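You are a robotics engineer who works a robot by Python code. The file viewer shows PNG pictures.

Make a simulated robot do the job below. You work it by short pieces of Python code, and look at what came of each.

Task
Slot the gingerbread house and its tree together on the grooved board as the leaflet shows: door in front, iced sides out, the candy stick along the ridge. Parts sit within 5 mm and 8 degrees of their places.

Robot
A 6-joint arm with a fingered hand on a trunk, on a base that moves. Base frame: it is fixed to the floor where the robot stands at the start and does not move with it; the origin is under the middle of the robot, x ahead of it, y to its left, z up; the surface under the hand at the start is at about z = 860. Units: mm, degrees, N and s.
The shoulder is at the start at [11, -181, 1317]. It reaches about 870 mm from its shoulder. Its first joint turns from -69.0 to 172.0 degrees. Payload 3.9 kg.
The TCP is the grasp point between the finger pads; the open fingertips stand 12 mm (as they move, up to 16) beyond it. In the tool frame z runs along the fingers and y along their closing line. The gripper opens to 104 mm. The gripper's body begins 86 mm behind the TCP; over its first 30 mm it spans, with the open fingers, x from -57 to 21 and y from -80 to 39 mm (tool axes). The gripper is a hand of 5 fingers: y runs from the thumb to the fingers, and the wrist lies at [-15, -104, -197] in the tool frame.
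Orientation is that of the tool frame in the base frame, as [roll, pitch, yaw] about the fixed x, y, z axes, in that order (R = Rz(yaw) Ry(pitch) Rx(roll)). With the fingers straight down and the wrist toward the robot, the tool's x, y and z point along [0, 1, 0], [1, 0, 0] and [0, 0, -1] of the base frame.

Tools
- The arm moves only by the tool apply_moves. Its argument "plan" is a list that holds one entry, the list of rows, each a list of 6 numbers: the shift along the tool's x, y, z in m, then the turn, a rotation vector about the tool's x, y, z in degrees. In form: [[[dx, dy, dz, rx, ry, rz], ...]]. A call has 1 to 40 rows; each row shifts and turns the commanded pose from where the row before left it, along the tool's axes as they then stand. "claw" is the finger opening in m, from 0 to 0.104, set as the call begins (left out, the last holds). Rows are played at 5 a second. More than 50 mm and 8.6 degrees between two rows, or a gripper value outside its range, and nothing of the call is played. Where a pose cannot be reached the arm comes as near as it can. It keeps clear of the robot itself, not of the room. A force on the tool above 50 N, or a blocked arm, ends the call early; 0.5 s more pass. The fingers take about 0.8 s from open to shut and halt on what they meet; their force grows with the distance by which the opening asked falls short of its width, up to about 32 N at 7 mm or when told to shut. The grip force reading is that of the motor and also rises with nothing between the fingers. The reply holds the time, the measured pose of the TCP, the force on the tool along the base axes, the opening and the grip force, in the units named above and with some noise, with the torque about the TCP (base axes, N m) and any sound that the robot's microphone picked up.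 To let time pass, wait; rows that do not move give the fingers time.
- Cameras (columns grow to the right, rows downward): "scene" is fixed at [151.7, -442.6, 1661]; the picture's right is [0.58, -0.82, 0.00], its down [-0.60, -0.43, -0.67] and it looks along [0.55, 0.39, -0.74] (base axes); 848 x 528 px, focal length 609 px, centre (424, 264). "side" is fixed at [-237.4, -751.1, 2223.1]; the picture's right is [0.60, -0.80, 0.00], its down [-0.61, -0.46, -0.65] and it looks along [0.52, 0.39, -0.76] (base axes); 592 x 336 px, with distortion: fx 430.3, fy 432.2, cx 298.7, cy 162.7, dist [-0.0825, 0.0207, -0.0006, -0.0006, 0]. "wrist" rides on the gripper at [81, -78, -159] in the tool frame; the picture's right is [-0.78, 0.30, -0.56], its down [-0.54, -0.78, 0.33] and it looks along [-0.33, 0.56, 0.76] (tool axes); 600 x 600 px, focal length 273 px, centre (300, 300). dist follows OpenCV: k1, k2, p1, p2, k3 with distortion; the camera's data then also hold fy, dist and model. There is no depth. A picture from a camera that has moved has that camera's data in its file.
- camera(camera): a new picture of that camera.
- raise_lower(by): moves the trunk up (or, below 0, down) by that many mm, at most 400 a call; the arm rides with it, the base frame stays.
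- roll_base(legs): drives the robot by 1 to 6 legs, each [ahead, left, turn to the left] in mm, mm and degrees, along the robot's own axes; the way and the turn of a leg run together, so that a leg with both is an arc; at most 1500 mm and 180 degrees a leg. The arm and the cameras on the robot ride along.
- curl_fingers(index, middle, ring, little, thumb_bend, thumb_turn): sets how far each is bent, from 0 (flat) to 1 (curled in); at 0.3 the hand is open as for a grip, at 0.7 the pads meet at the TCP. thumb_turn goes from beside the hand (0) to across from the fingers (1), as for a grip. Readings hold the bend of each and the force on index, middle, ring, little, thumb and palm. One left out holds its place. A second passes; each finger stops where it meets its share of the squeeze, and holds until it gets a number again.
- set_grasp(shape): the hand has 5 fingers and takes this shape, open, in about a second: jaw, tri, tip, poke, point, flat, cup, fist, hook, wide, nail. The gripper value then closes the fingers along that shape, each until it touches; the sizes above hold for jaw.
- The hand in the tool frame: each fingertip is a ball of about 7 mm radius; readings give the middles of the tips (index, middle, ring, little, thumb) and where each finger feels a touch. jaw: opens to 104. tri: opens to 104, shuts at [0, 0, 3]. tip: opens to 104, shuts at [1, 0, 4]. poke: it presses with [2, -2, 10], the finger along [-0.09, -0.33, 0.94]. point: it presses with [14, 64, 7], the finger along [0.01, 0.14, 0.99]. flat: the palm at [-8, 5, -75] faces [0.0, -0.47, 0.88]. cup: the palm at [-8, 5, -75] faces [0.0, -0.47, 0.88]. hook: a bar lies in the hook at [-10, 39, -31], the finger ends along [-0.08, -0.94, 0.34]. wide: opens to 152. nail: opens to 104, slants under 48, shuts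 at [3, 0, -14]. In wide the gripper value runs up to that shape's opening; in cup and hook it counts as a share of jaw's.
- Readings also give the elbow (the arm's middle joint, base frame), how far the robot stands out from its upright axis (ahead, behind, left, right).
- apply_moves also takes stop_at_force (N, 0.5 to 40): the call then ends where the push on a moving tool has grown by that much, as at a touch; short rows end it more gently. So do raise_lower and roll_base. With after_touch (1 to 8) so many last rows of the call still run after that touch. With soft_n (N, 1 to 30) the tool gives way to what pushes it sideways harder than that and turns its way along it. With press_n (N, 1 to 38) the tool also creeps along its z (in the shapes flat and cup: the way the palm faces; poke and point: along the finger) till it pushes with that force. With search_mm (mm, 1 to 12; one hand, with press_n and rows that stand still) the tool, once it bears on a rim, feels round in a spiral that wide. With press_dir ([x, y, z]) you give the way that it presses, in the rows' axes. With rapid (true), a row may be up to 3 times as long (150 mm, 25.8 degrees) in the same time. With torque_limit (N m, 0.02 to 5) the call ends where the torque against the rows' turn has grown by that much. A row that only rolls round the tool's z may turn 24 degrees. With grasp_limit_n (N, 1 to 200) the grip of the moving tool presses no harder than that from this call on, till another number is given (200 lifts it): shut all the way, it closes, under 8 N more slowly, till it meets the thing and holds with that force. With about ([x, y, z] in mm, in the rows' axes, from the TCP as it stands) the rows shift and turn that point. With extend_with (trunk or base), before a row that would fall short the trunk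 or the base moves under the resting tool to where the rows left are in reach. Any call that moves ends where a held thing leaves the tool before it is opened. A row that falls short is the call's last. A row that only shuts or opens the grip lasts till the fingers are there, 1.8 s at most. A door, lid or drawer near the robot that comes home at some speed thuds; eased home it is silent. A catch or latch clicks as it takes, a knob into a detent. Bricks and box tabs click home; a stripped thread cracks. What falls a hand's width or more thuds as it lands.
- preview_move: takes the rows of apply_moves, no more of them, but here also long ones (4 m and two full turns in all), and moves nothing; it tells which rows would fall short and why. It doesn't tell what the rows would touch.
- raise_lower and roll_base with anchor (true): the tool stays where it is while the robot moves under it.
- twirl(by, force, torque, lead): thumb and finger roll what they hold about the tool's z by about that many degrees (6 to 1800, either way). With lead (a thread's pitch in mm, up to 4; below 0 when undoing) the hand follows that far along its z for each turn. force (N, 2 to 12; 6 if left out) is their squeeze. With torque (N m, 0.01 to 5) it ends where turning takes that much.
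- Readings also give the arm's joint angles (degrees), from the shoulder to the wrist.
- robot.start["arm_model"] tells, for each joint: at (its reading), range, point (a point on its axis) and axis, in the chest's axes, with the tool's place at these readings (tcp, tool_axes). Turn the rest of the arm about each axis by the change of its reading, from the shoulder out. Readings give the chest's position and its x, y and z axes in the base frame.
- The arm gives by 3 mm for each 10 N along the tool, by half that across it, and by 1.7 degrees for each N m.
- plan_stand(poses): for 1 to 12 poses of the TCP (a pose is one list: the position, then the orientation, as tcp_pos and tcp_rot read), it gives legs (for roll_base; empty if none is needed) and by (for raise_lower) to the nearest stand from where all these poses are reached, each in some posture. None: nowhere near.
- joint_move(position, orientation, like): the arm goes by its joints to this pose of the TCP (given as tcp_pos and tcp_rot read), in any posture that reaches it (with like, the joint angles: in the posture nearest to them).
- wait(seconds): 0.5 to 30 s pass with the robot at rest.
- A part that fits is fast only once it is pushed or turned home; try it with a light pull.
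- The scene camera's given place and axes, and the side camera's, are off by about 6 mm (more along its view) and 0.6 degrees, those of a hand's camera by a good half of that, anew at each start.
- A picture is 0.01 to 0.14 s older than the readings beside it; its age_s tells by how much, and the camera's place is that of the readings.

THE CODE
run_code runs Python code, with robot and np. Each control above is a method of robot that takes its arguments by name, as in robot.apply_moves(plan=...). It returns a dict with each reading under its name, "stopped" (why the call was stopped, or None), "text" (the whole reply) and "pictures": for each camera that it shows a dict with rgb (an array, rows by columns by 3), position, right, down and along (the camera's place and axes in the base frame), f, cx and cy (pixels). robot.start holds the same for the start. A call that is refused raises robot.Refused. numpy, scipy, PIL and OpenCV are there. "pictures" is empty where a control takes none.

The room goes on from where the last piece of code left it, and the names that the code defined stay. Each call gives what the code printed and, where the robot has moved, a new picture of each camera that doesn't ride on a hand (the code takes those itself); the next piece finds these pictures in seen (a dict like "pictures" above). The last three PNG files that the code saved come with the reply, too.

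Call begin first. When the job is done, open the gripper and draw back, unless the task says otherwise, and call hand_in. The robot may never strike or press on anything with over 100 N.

Request:
begin()

```text
The code runs in /workdir/runs/start0.
clock: 0.0
tcp_pos: [386.0, -220.4, 1065.6]
tcp_rot: [180.0, -0.1, 90.0]
contact_force: [0.3, 0.4, -0.1]
moment: [-0.01, 0.0, 0.02]
gripper_width: 103.7
grip_force: 0.0
shape: jaw
bend: [0.3, 0.3, 0.3, 0.3, 0.3, 0.97]
finger forces: [0.0, 0.0, 0.0, 0.0, 0.0, 0.0]
fingertips: [[5.5, 57.9, 3.5], [-11.2, 58.5, 4.3], [-28.2, 59.3, 0.3], [-43.2, 56.3, -19.3], [0.1, -58.3, 1.9]]
joint angles: [-36.1, 130.0, 0.0, 143.9, 18.2, -44.6, 117.9]
elbow: [164.2, -437.3, 1470.3]
trunk travel left (down, up): [-418.0, 39.0]
robot x, y, heading: [-1.2, -3.7, 0.2]
stands out: [462.0, 284.0, 284.0, 519.0]
chest position: [-27.5, -4.7, 1315.1]
chest axes: [[1.0, 0.0, -0.0053], [0.0, 1.0, 0.0031], [0.0053, -0.0031, 1.0]]
at 0 s; pictures: scene, side
```

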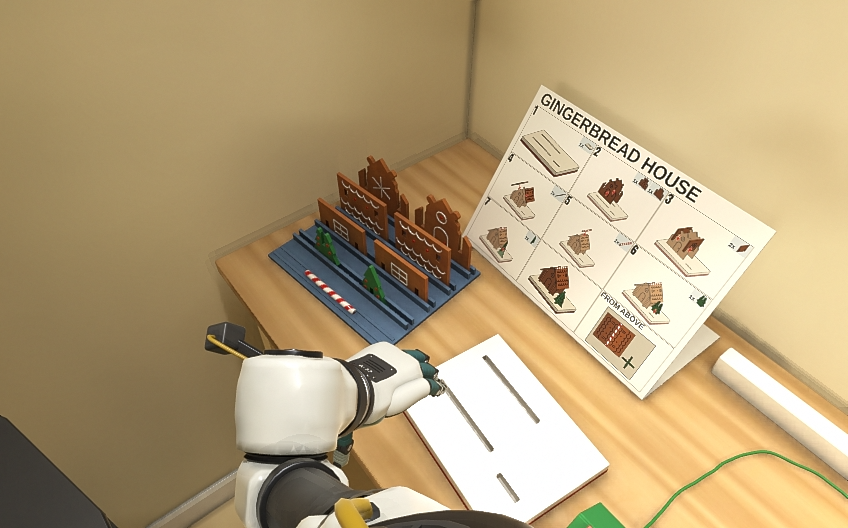

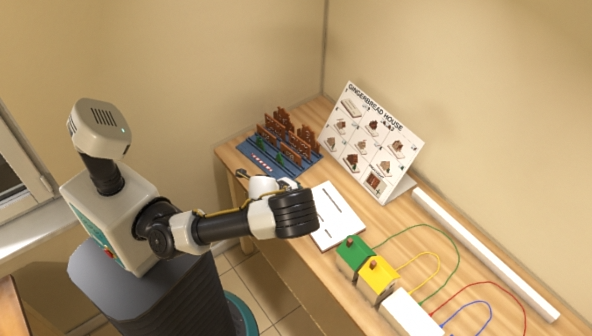

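```python
import numpy as np, cv2, json
from PIL import Image
print(robot.start.keys())
print(robot.start["arm_model"])
for k,v in robot.start['pictures'].items():
    print(k,{a:b for a,b in v.items() if a!='rgb'})
r=robot.camera(camera='wrist')
print(r.keys())
w=r['pictures']['wrist']
print({a:b for a,b in w.items() if a!='rgb'})
Image.fromarray(w['rgb']).resize((1200,1200),Image.LANCZOS).save('w.png')
s=robot.start['pictures']['scene']['rgb']
Image.fromarray(s[70:410,450:790]).resize((1360,1360),Image.LANCZOS).save('leaf.png')
Image.fromarray(s[140:360,255:495]).resize((1440,1320),Image.LANCZOS).save('rack.png')
```

```text
dict_keys(['stopped', 'text', 'clock', 'tcp_pos', 'tcp_rot', 'contact_force', 'moment', 'gripper_width', 'grip_force', 'shape', 'bend', 'finger forces', 'fingertips', 'joint angles', 'elbow', 'trunk travel left (down, up)', 'robot x, y, heading', 'stands out', 'chest position', 'chest axes', 'pictures', 'arm_model'])
{'at': [-36.14, 130.01, 0.0, 143.95, 18.21, -44.64, 117.94], 'range': [[-66.0, 170.0], [-23.0, 147.0], [0.0, 0.0], [2.0, 144.0], [-164.0, 164.0], [-115.0, 115.0], [-172.0, 172.0]], 'point': [[39.4, -107.5, 1.4], [39.4, -177.2, 1.6], [77.0, -253.1, 53.4], [188.9, -430.2, 156.7], [231.5, -383.8, 77.1], [309.7, -227.6, -48.4], [343.0, -227.8, -92.2]], 'axis': [[0.0, -1.0, 0.0031], [-0.8078, 0.0019, 0.5894], [0.0, 0.0, 0.0], [0.4515, 0.6448, 0.6168], [0.1691, 0.6169, -0.7687], [0.7026, 0.4715, 0.5329], [0.606, -0.0039, -0.7955]], 'slides': [False, False, False, False, False, False, False], 'tcp': [415.2, -213.6, -245.2], 'tool_axes': [[-0.0002, 1.0, -0.0051], [1.0, 0.0002, 0.0052], [0.0052, -0.0051, -1.0]]}
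scene {'position': array([ 151.7, -442.6, 1661. ]), 'right': array([ 0.5785, -0.8157,  0.    ]), 'down': array([-0.6043, -0.4286, -0.6716]), 'along': array([ 0.5479,  0.3885, -0.7409]), 'f': 609.4, 'cx': 424.0, 'cy': 264.0, 'age_s': 0.038}
wrist {'position': array([ 307.5, -139.2, 1226.3]), 'right': array([ 0.2959, -0.7774,  0.555 ]), 'down': array([-0.7775, -0.5336, -0.3329]), 'along': array([ 0.5549, -0.333 , -0.7623]), 'f': 273.4, 'cx': 300.0, 'cy': 300.0, 'age_s': 0.016}
side {'position': array([-237.4, -751.1, 2223.1]), 'right': array([ 0.602 , -0.7985,  0.    ]), 'down': array([-0.6066, -0.4573, -0.6504]), 'along': array([ 0.5193,  0.3915, -0.7596]), 'f': 430.3, 'cx': 298.7, 'cy': 162.7, 'fy': 432.2, 'dist': array([-0.0825,  0.0207, -0.0006, -0.0006,  0.    ]), 'model': 'radial', 'age_s': 0.038}
dict_keys(['stopped', 'text', 'taken', 'pictures'])
{'position': array([ 307.5, -139.2, 1226.3]), 'right': array([ 0.2959, -0.7774,  0.555 ]), 'down': array([-0.7775, -0.5336, -0.3329]), 'along': array([ 0.5549, -0.333 , -0.7623]), 'f': 273.4, 'cx': 300.0, 'cy': 300.0, 'age_s': 0.016}
at 0 s; pictures: w.png, leaf.png, rack.png
```

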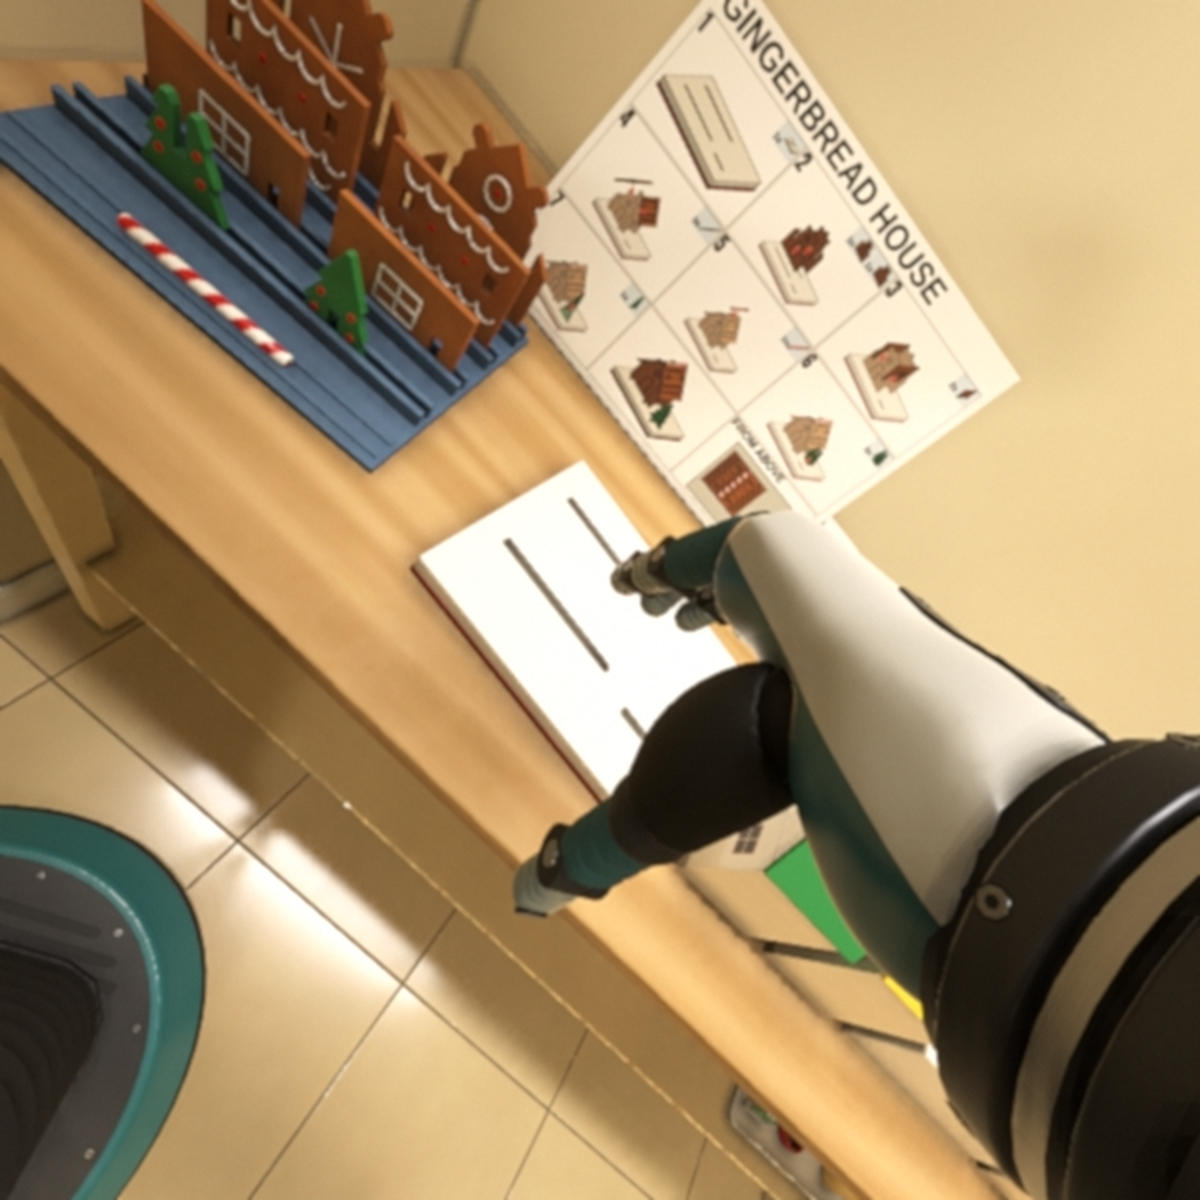

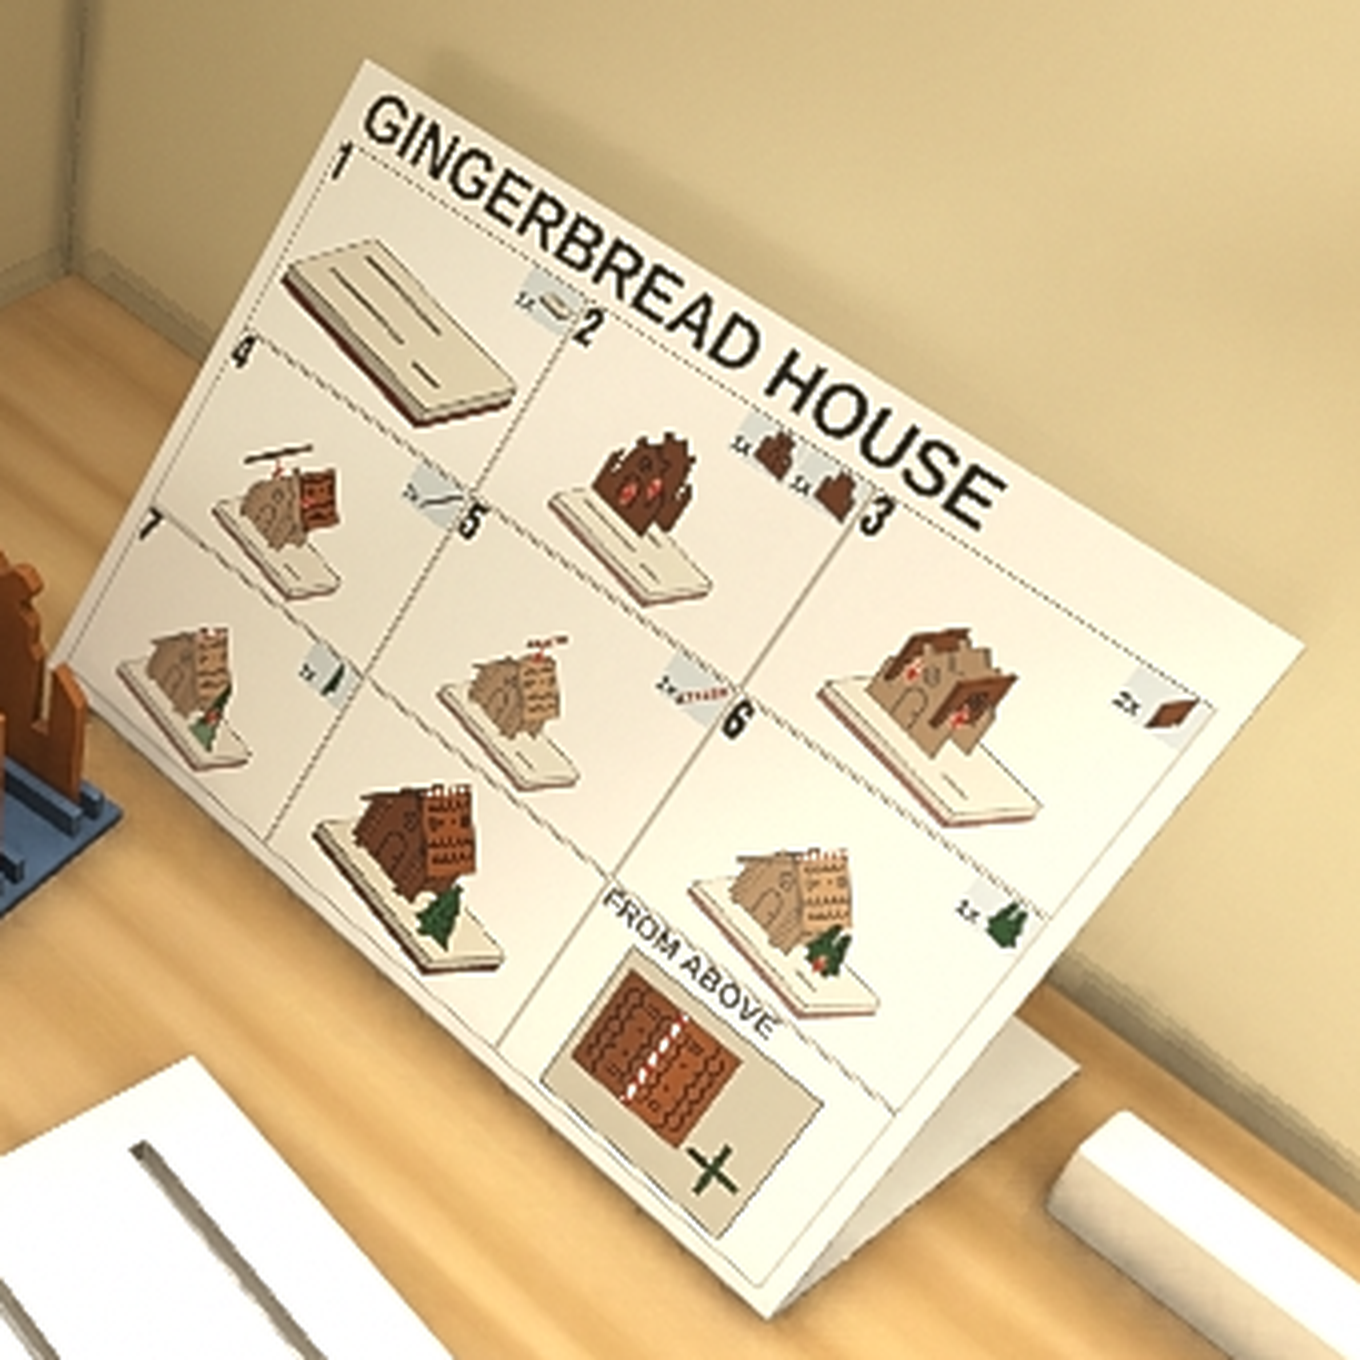

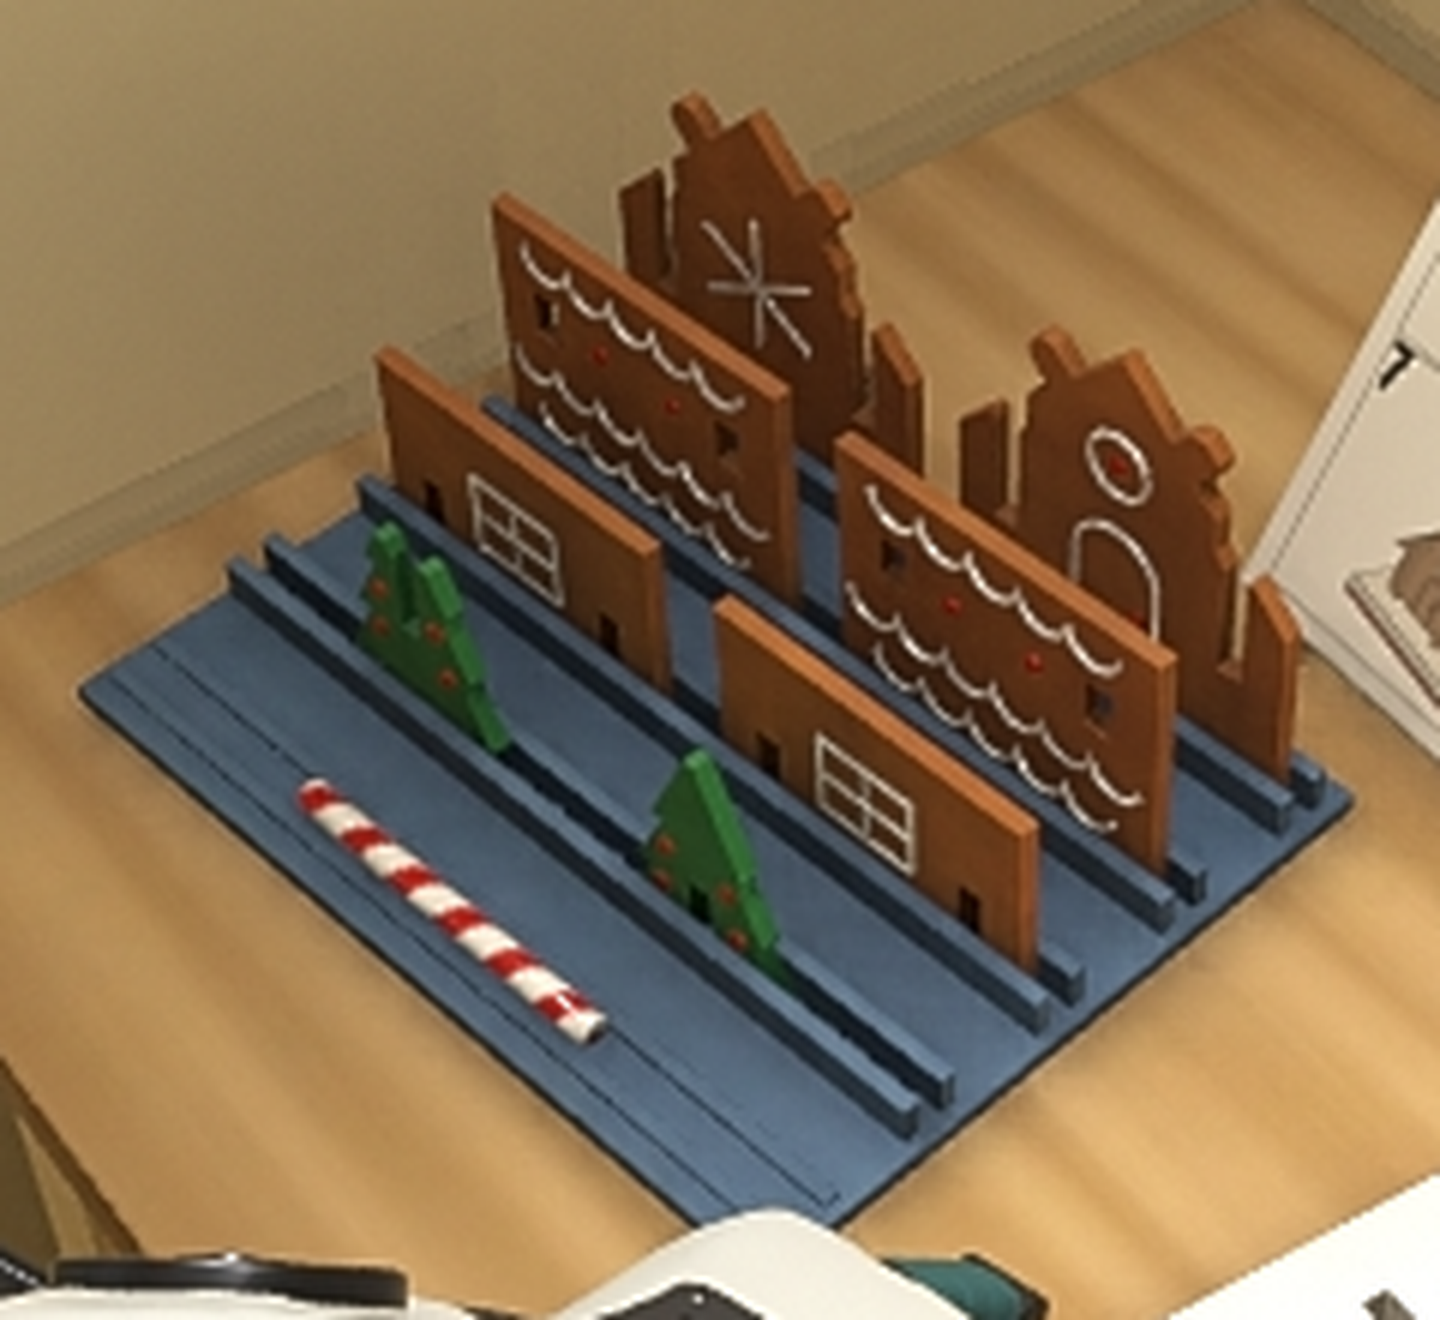

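```python
from scipy.spatial.transform import Rotation as Rot
np.set_printoptions(precision=2,suppress=True,linewidth=150)
def ray(c,u,v):
    fx=c['f'];fy=c.get('fy',fx)
    x=(u-c['cx'])/fx;y=(v-c['cy'])/fy
    if 'dist' in c:
        K=np.array([[fx,0,c['cx']],[0,fy,c['cy']],[0,0,1]])
        x,y=cv2.undistortPoints(np.array([[[u,v]]],float),K,np.array(c['dist'],float))[0,0]
    d=np.array(c['along'])+x*np.array(c['right'])+y*np.array(c['down'])
    return np.array(c['position'],float),d/np.linalg.norm(d)
def onz(c,u,v,z):
    p,d=ray(c,u,v);return p+d*(z-p[2])/d[2]
def proj(c,P):
    P=np.atleast_2d(P)-np.array(c['position'])
    z=P@c['along'];x=P@c['right']/z;y=P@c['down']/z
    if 'dist' in c:
        k1,k2,p1,p2,k3=c['dist'];r2=x*x+y*y;f=1+k1*r2+k2*r2*r2+k3*r2**3
        x,y=x*f+2*p1*x*y+p2*(r2+2*x*x),y*f+p1*(r2+2*y*y)+2*p2*x*y
    return np.stack([c['cx']+c['f']*x,c['cy']+c.get('fy',c['f'])*y],1)
def tri(obs):
    A=np.zeros((3,3));b=np.zeros(3);rs=[]
    for c,u,v in obs:
        p,d=ray(c,u,v);M=np.eye(3)-np.outer(d,d);A+=M;b+=M@p;rs.append((p,M))
    X=np.linalg.solve(A,b)
    return X,[round(float(np.linalg.norm(M@(X-p))),2) for p,M in rs]
S0=robot.start['pictures']['scene'];W0=w
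for n,(u,v) in dict(boardBL=(498,335),boardBR=(608,465),g1a=(486,356),g1b=(538,422),g2b=(492,450),g3a=(499,474),g3b=(518,501)).items():
    print(n,onz(S0,u,v,875))
for n,(u,v) in dict(rackFL=(268,255),rackBR=(481,273),rackFR=(385,352),leafBR=(642,399),leafBL=(464,237),stickA=(307,272),stickB=(354,311),corner=(468,138),tableFL=(215,262)).items():
    print(n,onz(S0,u,v,862))
print(tri([(S0,498,335),(W0,291.5,230)]))
print(tri([(S0,486,356),(W0,285.5,249.5)]))
print(tri([(S0,492,450),(W0,303,334)]))
print(tri([(S0,542,85),(W0,353,-3)]))
print(tri([(S0,775,231),(W0,510,189)]))
print(tri([(S0,642,399),(W0,411,262)]))
print(tri([(S0,354,311),(W0,144,180)]))
print(tri([(S0,307,272),(W0,62,109)]))
print(tri([(S0,481,273),(W0,263,170)]))
```

```text
boardBL [ 677.28 -212.78  875.  ]
boardBR [ 579.04 -441.91  875.  ]
g1a [ 632.77 -217.89  875.  ]
g1b [ 580.72 -335.41  875.  ]
g2b [ 507.36 -304.11  875.  ]
g3a [ 483.82 -329.09  875.  ]
g3b [ 467.1  -367.31  875.  ]
rackFL [598.47 217.21 862.  ]
rackBR [ 782.84 -117.1   862.  ]
rackFR [555.66 -81.37 862.  ]
leafBR [ 709.38 -441.03  862.  ]
leafBL [840.03 -44.92 862.  ]
stickA [608.79 132.34 862.  ]
stickB [590.    10.11 862.  ]
corner [1100.1   112.45  862.  ]
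tableFL [531.87 281.73 862.  ]
(array([ 660.71, -220.23,  898.21]), [1.01, 1.01])
(array([ 616.71, -225.55,  898.05]), [1.84, 1.84])
(array([ 497.95, -307.83,  896.52]), [0.3, 0.3])
(array([1016.68,  -80.82, 1094.02]), [8.38, 8.38])
(array([ 842.17, -486.58, 1128.56]), [0.11, 0.11])
(array([ 656.72, -425.73,  980.63]), [29.17, 29.17])
(array([565.51, -15.47, 900.45]), [4.0, 4.0])
(array([593.28, 108.67, 885.46]), [5.52, 5.52])
(array([ 771.94, -123.84,  872.45]), [2.8, 2.8])
at 0 s; pictures: none, as the robot has not moved
```

```python
def RM(rpy): return Rot.from_euler('xyz',rpy,degrees=True).as_matrix()
def RPY(R): return Rot.from_matrix(R).as_euler('xyz',degrees=True)
def Rax(ax,a): 
    ax={'x':[1,0,0],'y':[0,1,0],'z':[0,0,1]}.get(ax,ax) if isinstance(ax,str) else ax
    ax=np.array(ax,float);return Rot.from_rotvec(np.radians(a)*ax/np.linalg.norm(ax)).as_matrix()
R0=RM([180,0,90])
ST={'last':robot.start}
def upd(r):
    if 'tcp_pos' in r: ST['last']=r
    return r
def cur():
    r=ST['last'];return np.array(r['tcp_pos'],float),RM(r['tcp_rot'])
def brief(r=None,extra=()):
    r=r or ST['last']
    print('t',r['clock'],'pos',r['tcp_pos'],'rot',r['tcp_rot'],'F',r['contact_force'],'M',r['moment'],'w',r['gripper_width'],'g',r['grip_force'],'ff',r.get('finger forces'),'stop',r['stopped'],*[(k,r.get(k)) for k in extra])
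def mkrows(p0,Ra,p1,Rb,step=30,astep=6,n=None):
    rv=Rot.from_matrix(Ra.T@Rb).as_rotvec();d=np.array(p1,float)-p0
    if n is None: n=max(1,int(np.ceil(max(np.linalg.norm(d)/step,np.degrees(np.linalg.norm(rv))/astep))))
    rows=[];R=Ra.copy();dR=Rot.from_rotvec(rv/n).as_matrix()
    for i in range(n):
        rows.append([float(x) for x in list(R.T@d/n/1000)+list(np.degrees(rv/n))]);R=R@dR
    return rows
def pv(p1,Rb):
    p0,Ra=cur();r=robot.preview_move(plan=[mkrows(p0,Ra,p1,Rb,n=10)]);print(r['text']);return r
pv([480,-220,1120],R0)
p0,Ra=cur()
r=upd(robot.apply_moves(plan=[mkrows(p0,Ra,[480,-220,1120],R0)]));print(r['text'])
r=upd(robot.apply_moves(plan=[[[0]*6]*2]));print(r['text'])
print(r['pictures'].keys())
PICS={}
def snap(name,cam='wrist',scale=2,save=True):
    c=robot.camera(camera=cam)['pictures'][cam];c['tcp']=cur();PICS[name]=c
    if save: 
        im=Image.fromarray(c['rgb']);im.resize((im.width*scale,im.height*scale),Image.LANCZOS).save(name+'.png')
    return c
snap('w1')
```

```text
would fall short: row 10 (row 10: joint 2 at its end (1 is at the shoulder); short by 13.0 mm and 0.0 degrees; another posture of the arm reaches the last pose; with extend_with the robot looks for a place from which the rows are in reach)
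fingertips at the last pose, as now bent (base frame): [[538.0, -213.0, 1118.0], [539.0, -230.0, 1117.0], [539.0, -247.0, 1121.0], [537.0, -262.0, 1140.0], [421.0, -219.0, 1119.0]]
clock: 2.2
tcp_pos: [468.3, -220.5, 1112.7]
tcp_rot: [-179.9, -0.1, 90.0]
contact_force: [-0.6, 0.2, -0.4]
moment: [0.02, 0.01, 0.01]
gripper_width: 103.7
grip_force: 0.0
shape: jaw
bend: [0.3, 0.3, 0.3, 0.3, 0.3, 0.97]
finger forces: [0.1, 0.0, 0.0, 0.0, 0.0, 0.1]
fingertips: [[5.5, 57.9, 3.5], [-11.2, 58.5, 4.3], [-28.2, 59.3, 0.3], [-43.2, 56.3, -19.3], [0.1, -58.3, 1.9]]
joint angles: [-31.7, 147.6, 0.0, 129.9, 27.8, -24.4, 123.7]
elbow: [184.3, -360.7, 1537.8]
out of reach, approached as far as the arm can: row 4 (row 4: joint 2 at its end (1 is at the shoulder); short by 14.0 mm and 0.0 degrees)
joints allow a turn about the tool's z of: [0.0, -30.0]
trunk travel left (down, up): [-418.0, 39.0]
robot x, y, heading: [-1.2, -3.7, 0.2]
stands out: [544.0, 284.0, 284.0, 437.0]
chest position: [-27.1, -4.3, 1315.1]
chest axes: [[1.0, 0.0, -0.0056], [0.0, 1.0, 0.0028], [0.0056, -0.0028, 1.0]]
clock: 2.6
tcp_pos: [468.3, -220.6, 1112.8]
tcp_rot: [-179.9, -0.1, 90.0]
contact_force: [0.2, -0.4, 0.4]
mean force: [-0.04, -0.17, 0.14]
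moment: [-0.01, 0.0, -0.01]
gripper_width: 103.7
grip_force: 0.0
shape: jaw
bend: [0.3, 0.3, 0.3, 0.3, 0.3, 0.97]
finger forces: [0.0, 0.0, 0.0, 0.0, 0.0, 0.1]
fingertips: [[5.5, 57.9, 3.5], [-11.2, 58.5, 4.3], [-28.2, 59.3, 0.3], [-43.2, 56.3, -19.3], [0.1, -58.3, 1.9]]
joint angles: [-31.7, 147.6, 0.0, 129.9, 27.8, -24.4, 123.6]
elbow: [184.3, -360.7, 1537.8]
joints allow a turn about the tool's z of: [0.0, -30.0]
trunk travel left (down, up): [-418.0, 39.0]
robot x, y, heading: [-1.2, -3.7, 0.2]
stands out: [544.0, 284.0, 284.0, 437.0]
chest position: [-27.1, -4.4, 1315.1]
chest axes: [[1.0, 0.0, -0.0056], [0.0, 1.0, 0.0029], [0.0056, -0.0029, 1.0]]
dict_keys([])
at 3 s; pictures: scene, side, w1.png
```

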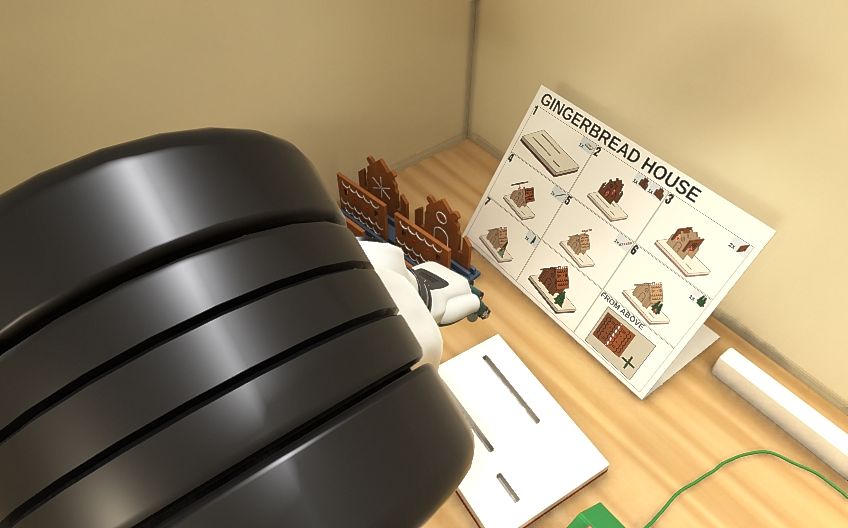

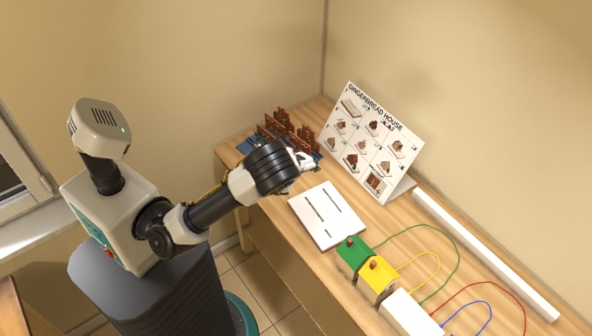

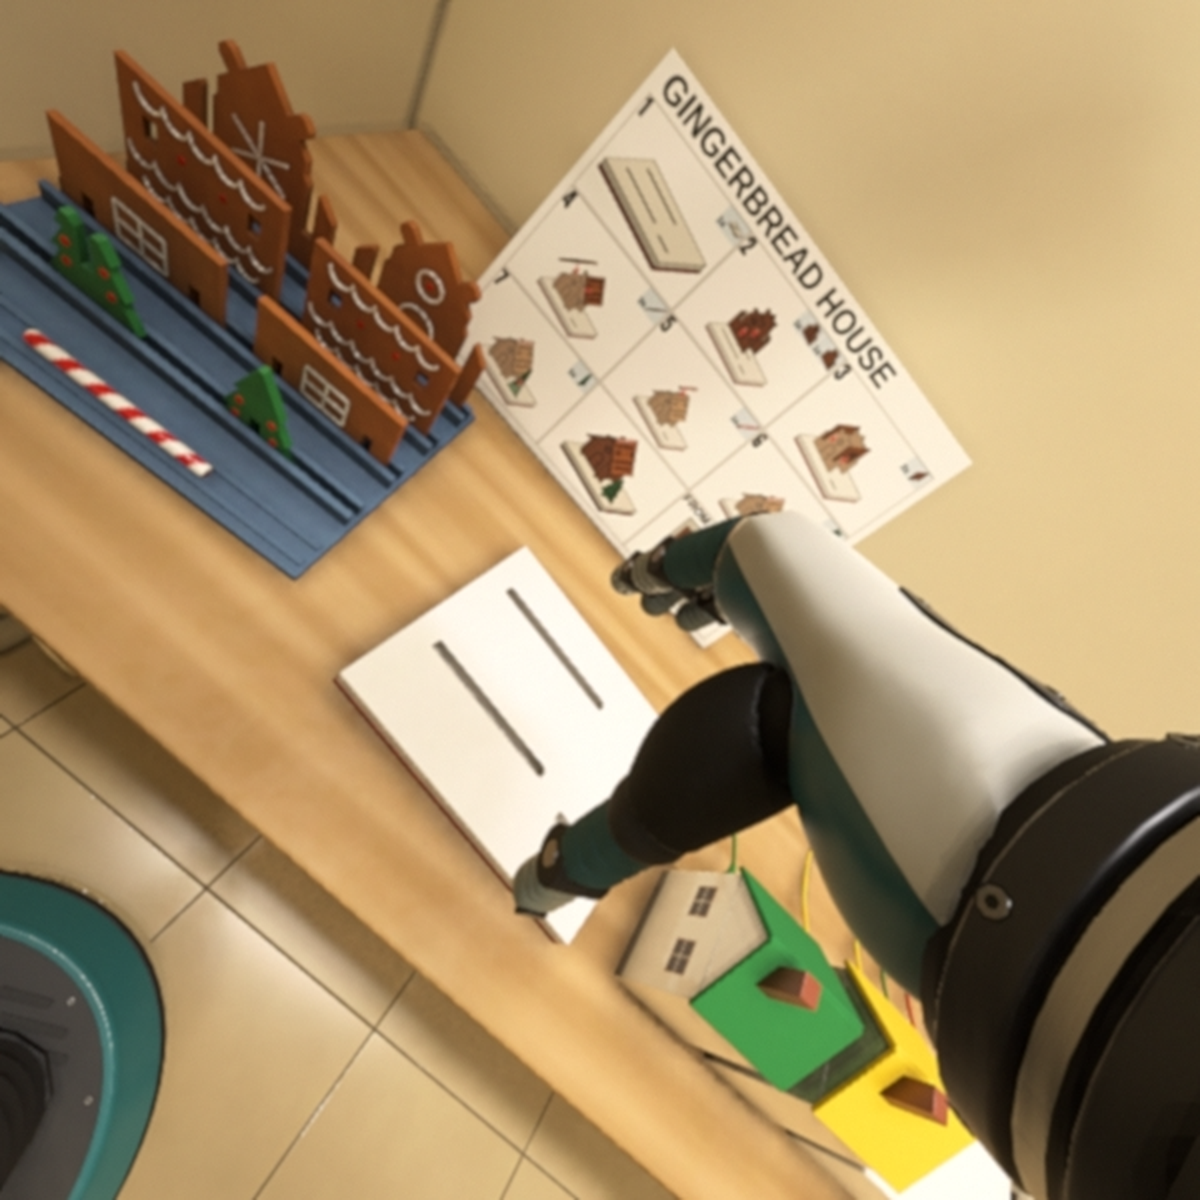

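```python
from scipy.optimize import least_squares
AM=robot.start['arm_model']
AT=np.array(AM['at']);PT=np.array(AM['point']);AXS=np.array(AM['axis']);RG=np.array(AM['range'])
TA=np.array(AM['tool_axes']).T
def chest(r=None):
    r=r or ST['last'];return np.array(r['chest position'],float),np.array(r['chest axes'],float).T
def fk(q,ch=None,full=False):
    cp,cR=ch or chest()
    R=np.eye(3);t=np.zeros(3);pts=[]
    for i in range(7):
        pts.append(cp+cR@(R@PT[i]+t))
        if i==2: continue
        Ri=Rot.from_rotvec(np.radians(q[i]-AT[i])*AXS[i]/np.linalg.norm(AXS[i])).as_matrix()
        t=R@(PT[i]-Ri@PT[i])+t;R=R@Ri
    p=cp+cR@(R@np.array(AM['tcp'])+t);Rt=cR@R@TA
    return (p,Rt,np.array(pts)) if full else (p,Rt)
p,R,pts=fk(ST['last']['joint angles'],full=True);print(p,RPY(R));print(pts)
IDX=[0,1,3,4,5,6]
def ik(p,R,q0,ch=None):
    def f(x):
        q=np.zeros(7);q[IDX]=x;pp,RR=fk(q,ch)
        return np.r_[pp-p,200*Rot.from_matrix(RR.T@R).as_rotvec()]
    s=least_squares(f,np.array(q0,float)[IDX],method='lm',max_nfev=200)
    q=np.zeros(7);q[IDX]=(s.x+180)%360-180
    return q,np.linalg.norm(s.fun)
def margin(q): return min(min(q[i]-RG[i,0],RG[i,1]-q[i]) for i in IDX)
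def allik(p,R,ch=None,n=25):
    rng=np.random.default_rng(0);out=[]
    for k in range(n):
        q0=RG[:,0]+rng.random(7)*(RG[:,1]-RG[:,0])
        q,e=ik(np.array(p,float),R,q0,ch)
        if e<1 and margin(q)>-15 and not any(np.abs(q-o).max()<2 for o in out): out.append(q)
    return out
import time
t=time.time()
for p in ([480,-220,1120],[550,-270,1000],[750,-50,980]):
    print(p)
    for q in allik(p,R0,n=14): print('  ',q,round(margin(q)),fk(q,full=True)[2][3])
print(time.time()-t)
```

```text
[ 467.61 -217.87 1114.44] [-179.92    0.08   90.09]
[[  12.31 -111.9  1315.97]
 [  12.31 -181.6  1315.97]
 [  56.71 -234.81 1387.07]
 [ 185.67 -358.89 1537.18]
 [ 247.47 -337.79 1459.47]
 [ 363.44 -232.75 1311.88]
 [ 396.45 -232.74 1267.86]]
[480, -220, 1120]
   [  33.9    29.66    0.    115.15 -148.63  108.36 -167.2 ] 5 [ 196.32 -345.41 1092.97]
   [  33.88   -2.41    0.    121.12   -2.7  -117.67   -1.4 ] -3 [ 220.06 -167.77 1056.99]
   [-31.84 149.13   0.   127.48  29.25 -21.94 123.36] -2 [ 188.69 -351.38 1540.66]
[550, -270, 1000]
   [  27.22   28.65    0.     93.19 -151.57   82.73 -178.47] -6 [ 170.43 -340.35 1070.57]
   [-57.21 150.18   0.    96.55 -12.24 -10.69 162.29] -3 [ 270.52 -346.14 1445.08]
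   [ 26.79   7.9    0.   100.95   7.78 -90.35   1.49] 25 [ 185.28 -227.15 1035.92]
[750, -50, 980]
4.55276894569397
at 3 s; pictures: none, as the robot has not moved
```

```python
qa=np.array(ST['last']['joint angles'])
qb,e=ik(np.array([480,-220,1080.]),R0,[27,8,0,101,8,-90,1.5]);print(qb,e)
for s in np.linspace(0,1,11):
    p,R,pts=fk(qa+(qb-qa)*s,full=True);print(round(s,1),p,R[:,2],pts[3],pts[5])
W1=PICS['w1']
for u,v in [(0,300),(150,425),(300,555)]: print('edge',onz(W1,u,v,860))
print('corner',onz(W1,207,65,860),onz(W1,0,81,860))
print('base', [onz(W1,u,v,230) for u,v in [(0,436),(50,457),(80,510),(65,600)]])
for n,a,b in [('BL',(291.5,230),(263.5,273.5)),('FL',(209,278),(169,335)),('g1a',(285.5,249.5),(255,295.5)),('g2b',(303,334),(271,386)),('rackFR',(186,235),(148,289))]:
    print(n,tri([(W0,*a),(W1,*b)]))
```

```text
[  27.78   -2.39    0.    120.71   -2.51 -111.16   -1.31] 2.4335914649157902e-12
0.0 [ 467.61 -217.87 1114.44] [-0. -0. -1.] [ 185.67 -358.89 1537.18] [ 363.44 -232.75 1311.88]
0.1 [ 497.19 -275.55 1160.11] [ 0.2  -0.05 -0.98] [ 137.48 -425.17 1504.19] [ 354.98 -278.8  1332.82]
0.2 [ 509.62 -336.03 1193.86] [ 0.35 -0.12 -0.93] [  93.02 -474.86 1449.79] [ 341.97 -319.52 1341.1 ]
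0.3 [ 508.17 -392.52 1210.35] [ 0.43 -0.21 -0.88] [  58.89 -504.56 1378.78] [ 328.53 -351.88 1337.37]
0.4 [ 498.21 -437.38 1207.2 ] [ 0.44 -0.29 -0.85] [  39.85 -512.27 1298.1 ] [ 318.4  -373.35 1323.93]
0.5 [ 485.97 -463.26 1186.12] [ 0.41 -0.33 -0.85] [  38.21 -497.45 1216.01] [ 314.32 -382.12 1304.48]
0.6 [ 476.83 -464.48 1152.89] [ 0.33 -0.32 -0.89] [  53.48 -461.1  1141.03] [ 317.65 -377.2  1283.66]
0.7 [ 473.73 -438.22 1116.45] [ 0.25 -0.27 -0.93] [  82.49 -405.71 1080.87] [ 328.09 -358.59 1266.46]
0.8 [ 476.2  -385.25 1086.84] [ 0.16 -0.19 -0.97] [ 119.83 -335.06 1041.54] [ 343.64 -327.27 1257.49]
0.9 [ 480.36 -310.02 1072.85] [ 0.07 -0.09 -0.99] [ 158.6  -253.94 1026.51] [ 360.9  -285.16 1260.37]
1.0 [ 480. -220. 1080.] [-0. -0. -1.] [ 191.37 -167.9  1036.38] [ 375.45 -235.01 1277.22]
edge [457.74  16.57 860.  ]
edge [ 401.46 -190.42  860.  ]
edge [ 324.01 -458.43  860.  ]
corner [1081.87  102.32  860.  ] [706.01 213.67 860.  ]
base [array([281.51,  33.21, 230.  ]), array([272.18, -88.46, 230.  ]), array([ 188.54, -222.97,  230.  ]), array([  29.27, -302.31,  230.  ])]
BL (array([ 670.79, -223.55,  887.64]), [0.35, 0.35])
FL (array([ 504.32, -150.58,  877.31]), [0.49, 0.49])
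g1a (array([ 623.05, -228.15,  888.82]), [0.33, 0.33])
g2b (array([ 506.25, -314.98,  882.77]), [0.1, 0.1])
rackFR (array([550.71, -92.85, 865.42]), [0.22, 0.22])
at 3 s; pictures: none, as the robot has not moved
```

```python
AXN=np.array([a/np.linalg.norm(a) if np.linalg.norm(a)>0 else a for a in AXS])
KS=[np.array([[0,-a[2],a[1]],[a[2],0,-a[0]],[-a[1],a[0],0]]) for a in AXN];KS2=[k@k for k in KS]
TCP0=np.array(AM['tcp']);I3=np.eye(3)
u_,_,v_=np.linalg.svd(TA);TA=u_@v_
def fkc(q):
    R=I3;t=np.zeros(3);P=[];A=[]
    for i in IDX:
        P.append(R@PT[i]+t);A.append(R@AXN[i])
        a=np.radians(q[i]-AT[i]);Ri=I3+np.sin(a)*KS[i]+(1-np.cos(a))*KS2[i]
        t=R@(PT[i]-Ri@PT[i])+t;R=R@Ri
    return R@TCP0+t,R@TA,np.array(P),np.array(A)
def logR(R):
    w=np.array([R[2,1]-R[1,2],R[0,2]-R[2,0],R[1,0]-R[0,1]])/2;s=np.linalg.norm(w);c=(np.trace(R)-1)/2
    return w*(np.arctan2(s,c)/s) if s>1e-9 else w
def ik(p,R,q0,ch=None,it=30):
    cp,cR=ch or chest();p=cR.T@(np.array(p,float)-cp);R=cR.T@R;q=np.array(q0,float).copy()
    for k in range(it):
        pp,RR,P,A=fkc(q);e=np.r_[p-pp,200*logR(R@RR.T)]
        if np.linalg.norm(e)<0.05:break
        J=np.r_[np.cross(A,pp-P).T,200*A.T]
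        dq=np.linalg.solve(J.T@J+9*np.eye(6),J.T@e);m=np.abs(dq).max()
        if m>0.5:dq*=0.5/m
        q[IDX]+=np.degrees(dq)
    q=(q+180)%360-180
    return q,np.linalg.norm(e)
def chs(x,y,h,z=1315.):
    R=Rax('z',h);return np.array([x,y,z])+R@np.array([-26.,-1,0]),R
SEEDS=[[27,8,0,100,8,-90,0],[-30,130,0,120,20,-40,120],[-30,130,0,100,-30,40,170],[-30,130,0,100,30,-40,-120],[0,70,0,100,60,-70,60],[0,70,0,100,-100,70,-120],[30,30,0,100,-150,90,-160],[-30,110,0,90,100,-70,0],[-30,110,0,90,-100,70,100],[-40,120,0,90,0,-90,-30]]
def allik(p,R,ch=None,mm=-10):
    out=[]
    for q0 in SEEDS:
        q,e=ik(p,R,q0,ch)
        if e<1 and margin(q)>mm and not any(np.abs(q-o).max()<2 for o in out): out.append(q)
    return sorted(out,key=lambda q:-margin(q))
def Ry_(yaw): return Rax('z',yaw)@R0
poses={'pickSnow':([790,70,960],Ry_(-9)),'pickDoor':([770,-60,960],Ry_(-9)),'stick':([595,60,875],Ry_(-9)),'front':([530,-255,970],Ry_(-24)),'back180':([600,-285,970],Ry_(156)),'w+90':([585,-225,930],Ry_(66)),'w-90':([545,-315,930],Ry_(-114)),'snowRev':([790,70,960],Ry_(171))}
t=time.time()
for (x,y,h) in [(0,0,0),(100,-30,0),(100,-30,30),(100,-30,60),(100,-30,90),(50,-200,60),(50,-200,90)]:
    print((x,y,h))
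    for n,(p,R) in poses.items():
        s=allik(p,R,chs(x,y,h))
        print('   ',n,[(round(margin(q)),[int(a) for a in q[IDX]]) for q in s[:3]])
print(time.time()-t)
```

```text
(0, 0, 0)
    pickSnow []
    pickDoor []
    stick [(1, [31, -21, 65, 149, 63, -159]), (-9, [32, -32, 48, -47, -54, 37])]
    front [(21, [21, -2, 100, -16, -87, 19]), (-9, [21, 21, 102, -173, 89, -155])]
    back180 []
    w+90 [(30, [44, 20, 44, -129, 84, 98]), (22, [42, 11, 64, 43, -93, -64])]
    w-90 [(8, [45, -1, 47, -35, -107, 108]), (0, [43, 9, 62, 148, 115, -85])]
    snowRev []
(100, -30, 0)
    pickSnow []
    pickDoor [(1, [47, -22, 48, -30, -63, 26]), (0, [46, -10, 59, 163, 69, -165])]
    stick []
    front [(11, [7, -11, 120, -24, -91, 13]), (-8, [7, 24, 124, -172, 97, -148]), (-9, [-57, 156, 128, 16, -47, 164])]
    back180 []
    w+90 [(26, [23, 23, 78, -122, 89, 113]), (15, [21, 12, 98, 46, -100, -51])]
    w-90 [(-3, [25, -6, 80, -43, -118, 100])]
    snowRev []
(100, -30, 30)
    pickSnow [(19, [42, -3, 60, -26, -74, 41]), (-4, [41, 10, 69, 167, 80, -147])]
    pickDoor [(32, [28, 10, 84, -11, -82, 34]), (-6, [-65, 152, 95, 40, -26, 146]), (-9, [28, 28, 85, -173, 83, -146])]
    stick [(7, [7, -1, 107, 156, 84, -145]), (2, [8, -20, 93, -43, -72, 38])]
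    front []
    back180 [(6, [-59, 115, 70, -25, 76, 18]), (-2, [-58, 130, 79, 165, -70, -154]), (-5, [10, 60, 89, 94, -119, -114])]
    w+90 []
    w-90 [(9, [-56, 122, 96, -82, 65, -13]), (3, [-52, 119, 121, 85, -69, -169]), (-6, [-6, 64, 100, -134, 120, -31])]
    snowRev []
(100, -30, 60)
    pickSnow [(26, [9, 41, 93, 7, -89, 67]), (11, [-54, 119, 101, 46, -45, 134]), (10, [10, 60, 86, -153, 83, -114])]
    pickDoor []
    stick [(23, [-12, 15, 115, -19, -91, 71]), (-6, [-12, 47, 117, -170, 94, -94]), (-7, [-72, 132, 125, 26, -63, 178])]
    front []
    back180 []
    w+90 []
    w-90 []
    snowRev []
(100, -30, 90)
    pickSnow []
    pickDoor []
    stick []
    front []
    back180 []
    w+90 []
    w-90 []
    snowRev []
(50, -200, 60)
    pickSnow [(40, [49, 18, 41, -19, -72, 59]), (-8, [49, 30, 48, 172, 76, -130])]
    pickDoor [(29, [22, 34, 79, 0, -86, 60]), (3, [-62, 131, 91, 58, -36, 134]), (1, [-64, 136, 67, -83, 30, -84])]
    stick [(26, [18, 2, 81, -31, -85, 66]), (-2, [18, 20, 90, 165, 93, -117])]
    front []
    back180 []
    w+90 []
    w-90 []
    snowRev []
(50, -200, 90)
    pickSnow []
    pickDoor []
    stick [(22, [-26, 55, 109, 16, -92, 118]), (21, [-25, 75, 98, -142, 81, -62]), (5, [-60, 100, 113, 38, -66, 159])]
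    front []
    back180 []
    w+90 []
    w-90 []
    snowRev []
7.613479375839233
at 3 s; pictures: none, as the robot has not moved
```

```python
pt=[500,-320,1090];Rt=Ry_(-10)
qb,e=ik(pt,Rt,[27,8,0,101,8,-90,1.5]);print(qb,e)
try:
    r=upd(robot.joint_move(position=pt,orientation=[float(a) for a in RPY(Rt)],like=[float(a) for a in qb]));print(r['text'])
    snap('w2')
except robot.Refused as ex: print('refused',ex)
```

```text
[  28.75   19.01    0.    115.57   13.42 -106.83   14.67] 0.002912207551380286
clock: 4.5
tcp_pos: [500.6, -321.1, 1090.1]
tcp_rot: [179.9, -0.4, 79.9]
contact_force: [-0.1, 0.4, -0.3]
moment: [-0.01, -0.01, -0.01]
gripper_width: 104.0
grip_force: 0.0
shape: jaw
bend: [0.3, 0.3, 0.3, 0.3, 0.3, 0.97]
finger forces: [0.1, 0.1, 0.0, 0.1, 0.1, 0.1]
fingertips: [[5.5, 57.9, 3.5], [-11.2, 58.5, 4.3], [-28.2, 59.3, 0.3], [-43.2, 56.3, -19.3], [0.1, -58.3, 1.9]]
joint angles: [-35.5, 135.1, 0.0, 120.4, 38.2, -27.4, 108.6]
elbow: [173.9, -417.2, 1487.7]
trunk travel left (down, up): [-418.0, 39.0]
robot x, y, heading: [-1.2, -3.7, 0.2]
stands out: [575.0, 284.0, 284.0, 498.0]
chest position: [-27.0, -4.9, 1315.1]
chest axes: [[1.0, 0.0, -0.0057], [0.0, 1.0, 0.0033], [0.0057, -0.0033, 1.0]]
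at 5 s; pictures: scene, side, w2.png
```

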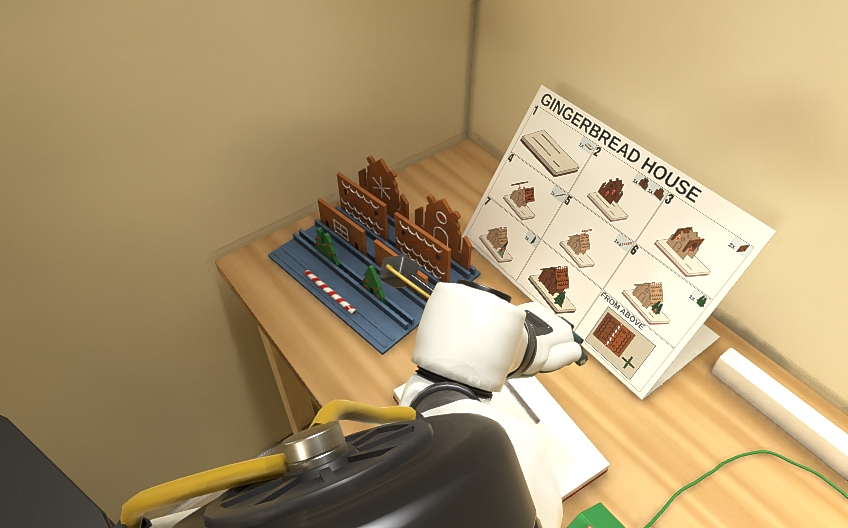

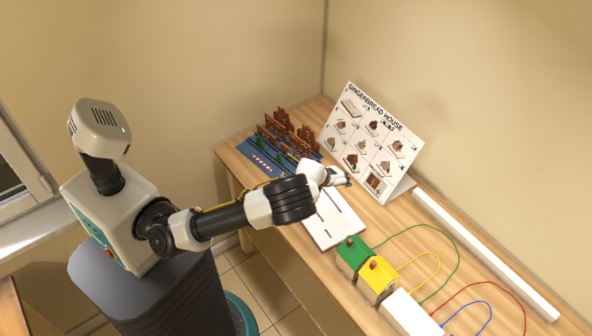

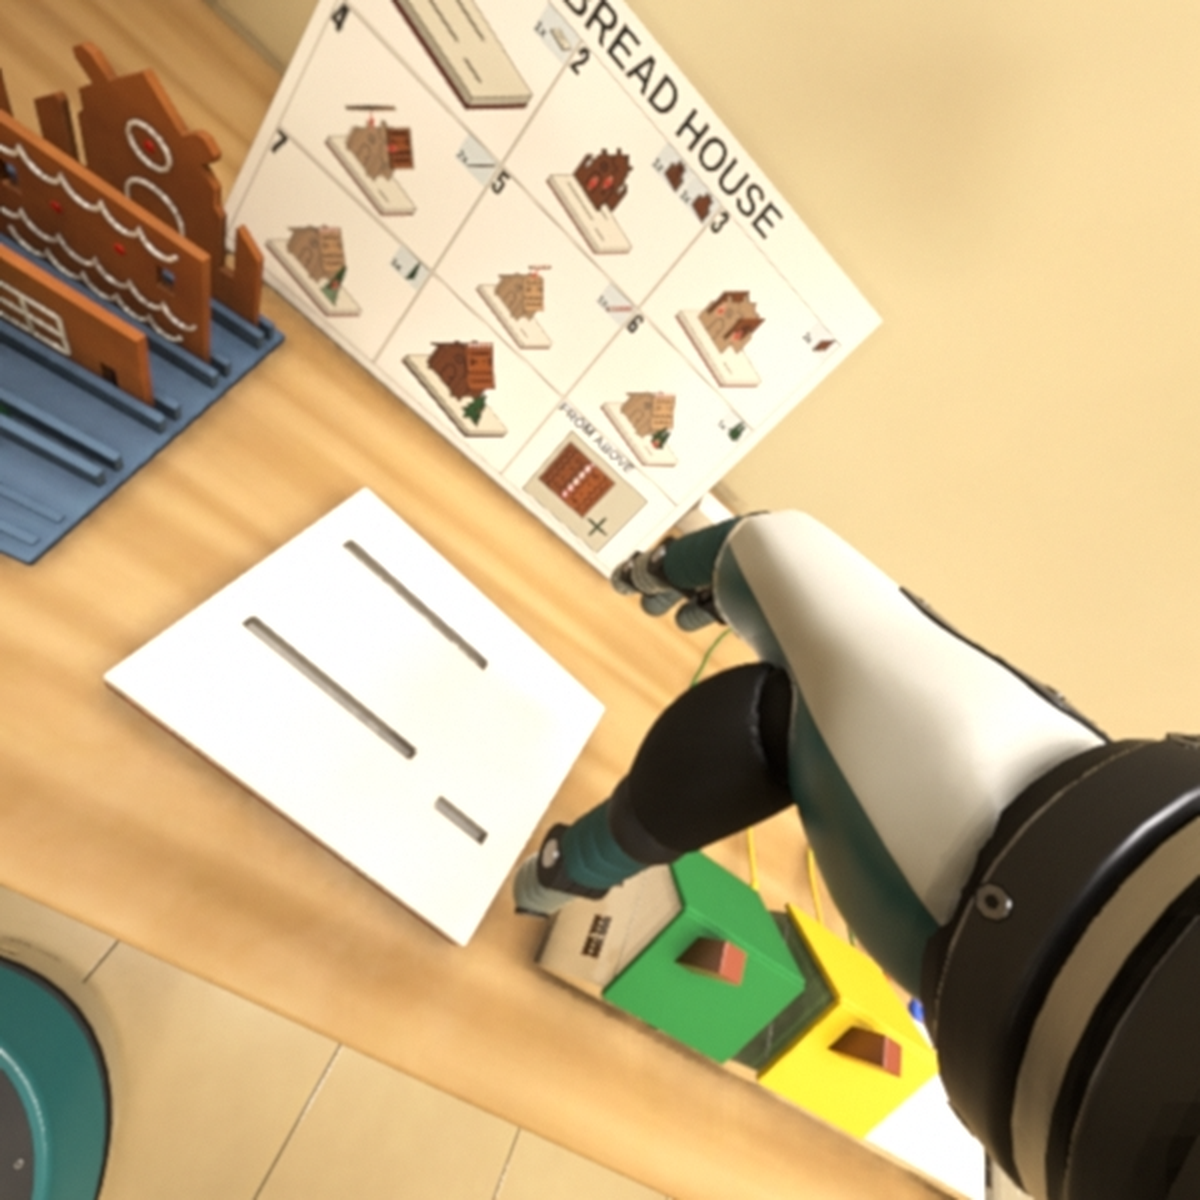

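```python
qa=np.array(ST['last']['joint angles'])
pt=[560,-340,1070];Rt=Ry_(-10)
qb,e=ik(pt,Rt,[27,8,0,101,8,-90,1.5]);print(qb,e)
for s in np.linspace(0,1,11):
    p,R,pts=fk(qa+(qb-qa)*s,full=True);print(round(s,1),p,R[:,2],pts[3],pts[5])
try:
    r=upd(robot.joint_move(position=pt,orientation=[float(a) for a in RPY(Rt)],like=[float(a) for a in qb]));print(r['text'])
    snap('w3')
except robot.Refused as ex: print('refused',ex)
```

```text
[ 35.    17.34   0.    99.13  11.42 -97.07   9.99] 6.606500109785802e-05
0.0 [ 500.63 -317.79 1091.98] [ 0.  0. -1.] [ 173.74 -415.74 1488.54] [ 394.49 -314.49 1288.91]
0.1 [ 518.72 -382.49 1135.33] [ 0.15 -0.07 -0.99] [ 126.01 -458.66 1460.9 ] [ 384.89 -359.45 1313.14]
0.2 [ 521.2  -444.14 1165.62] [ 0.25 -0.15 -0.96] [  85.07 -489.94 1417.75] [ 371.22 -399.55 1325.54]
0.3 [ 513.32 -497.29 1179.11] [ 0.3  -0.22 -0.93] [  55.47 -508.26 1362.65] [ 357.68 -432.45 1326.18]
0.4 [ 501.59 -536.57 1175.08] [ 0.3  -0.27 -0.92] [  40.44 -512.85 1300.43] [ 348.27 -455.98 1316.7 ]
0.5 [ 492.39 -557.39 1156.14] [ 0.27 -0.28 -0.92] [  41.47 -503.52 1236.73] [ 346.17 -468.36 1300.19]
0.6 [ 490.63 -556.55 1127.88] [ 0.23 -0.25 -0.94] [  58.2  -480.66 1177.38] [ 353.3  -468.23 1280.84]
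0.7 [ 498.65 -532.68 1097.83] [ 0.17 -0.2  -0.97] [  88.42 -445.23 1127.73] [ 369.97 -454.81 1263.46]
0.8 [ 515.7  -486.53 1073.98] [ 0.11 -0.13 -0.99] [ 128.35 -398.73 1092.17] [ 394.72 -427.95 1252.83]
0.9 [ 538.1  -420.83 1063.21] [ 0.05 -0.06 -1.  ] [ 173.   -343.12 1073.6 ] [ 424.41 -388.17 1253.11]
1.0 [ 560.03 -340.01 1069.99] [ 0.  0. -1.] [ 216.78 -280.73 1073.14] [ 454.46 -336.65 1267.22]
clock: 10.2
tcp_pos: [560.2, -340.5, 1070.0]
tcp_rot: [-179.7, 0.0, 79.8]
contact_force: [0.3, 0.7, 0.8]
moment: [0.0, -0.02, -0.02]
gripper_width: 104.0
grip_force: 0.0
shape: jaw
bend: [0.3, 0.3, 0.3, 0.3, 0.3, 0.97]
finger forces: [0.0, 0.0, 0.0, 0.1, 0.1, 0.0]
fingertips: [[5.5, 57.9, 3.5], [-11.2, 58.5, 4.3], [-28.2, 59.3, 0.3], [-43.2, 56.3, -19.3], [0.1, -58.3, 1.9]]
joint angles: [35.1, 16.9, 0.0, 99.2, 10.9, -97.4, 9.9]
elbow: [219.8, -279.6, 1075.1]
trunk travel left (down, up): [-418.0, 39.0]
robot x, y, heading: [-1.2, -3.7, 0.2]
stands out: [635.0, 284.0, 284.0, 406.0]
chest position: [-27.5, -4.1, 1318.0]
chest axes: [[1.0, 0.0, -0.0057], [0.0, 1.0, 0.0027], [0.0057, -0.0027, 1.0]]
at 10 s; pictures: scene, side, w3.png
```

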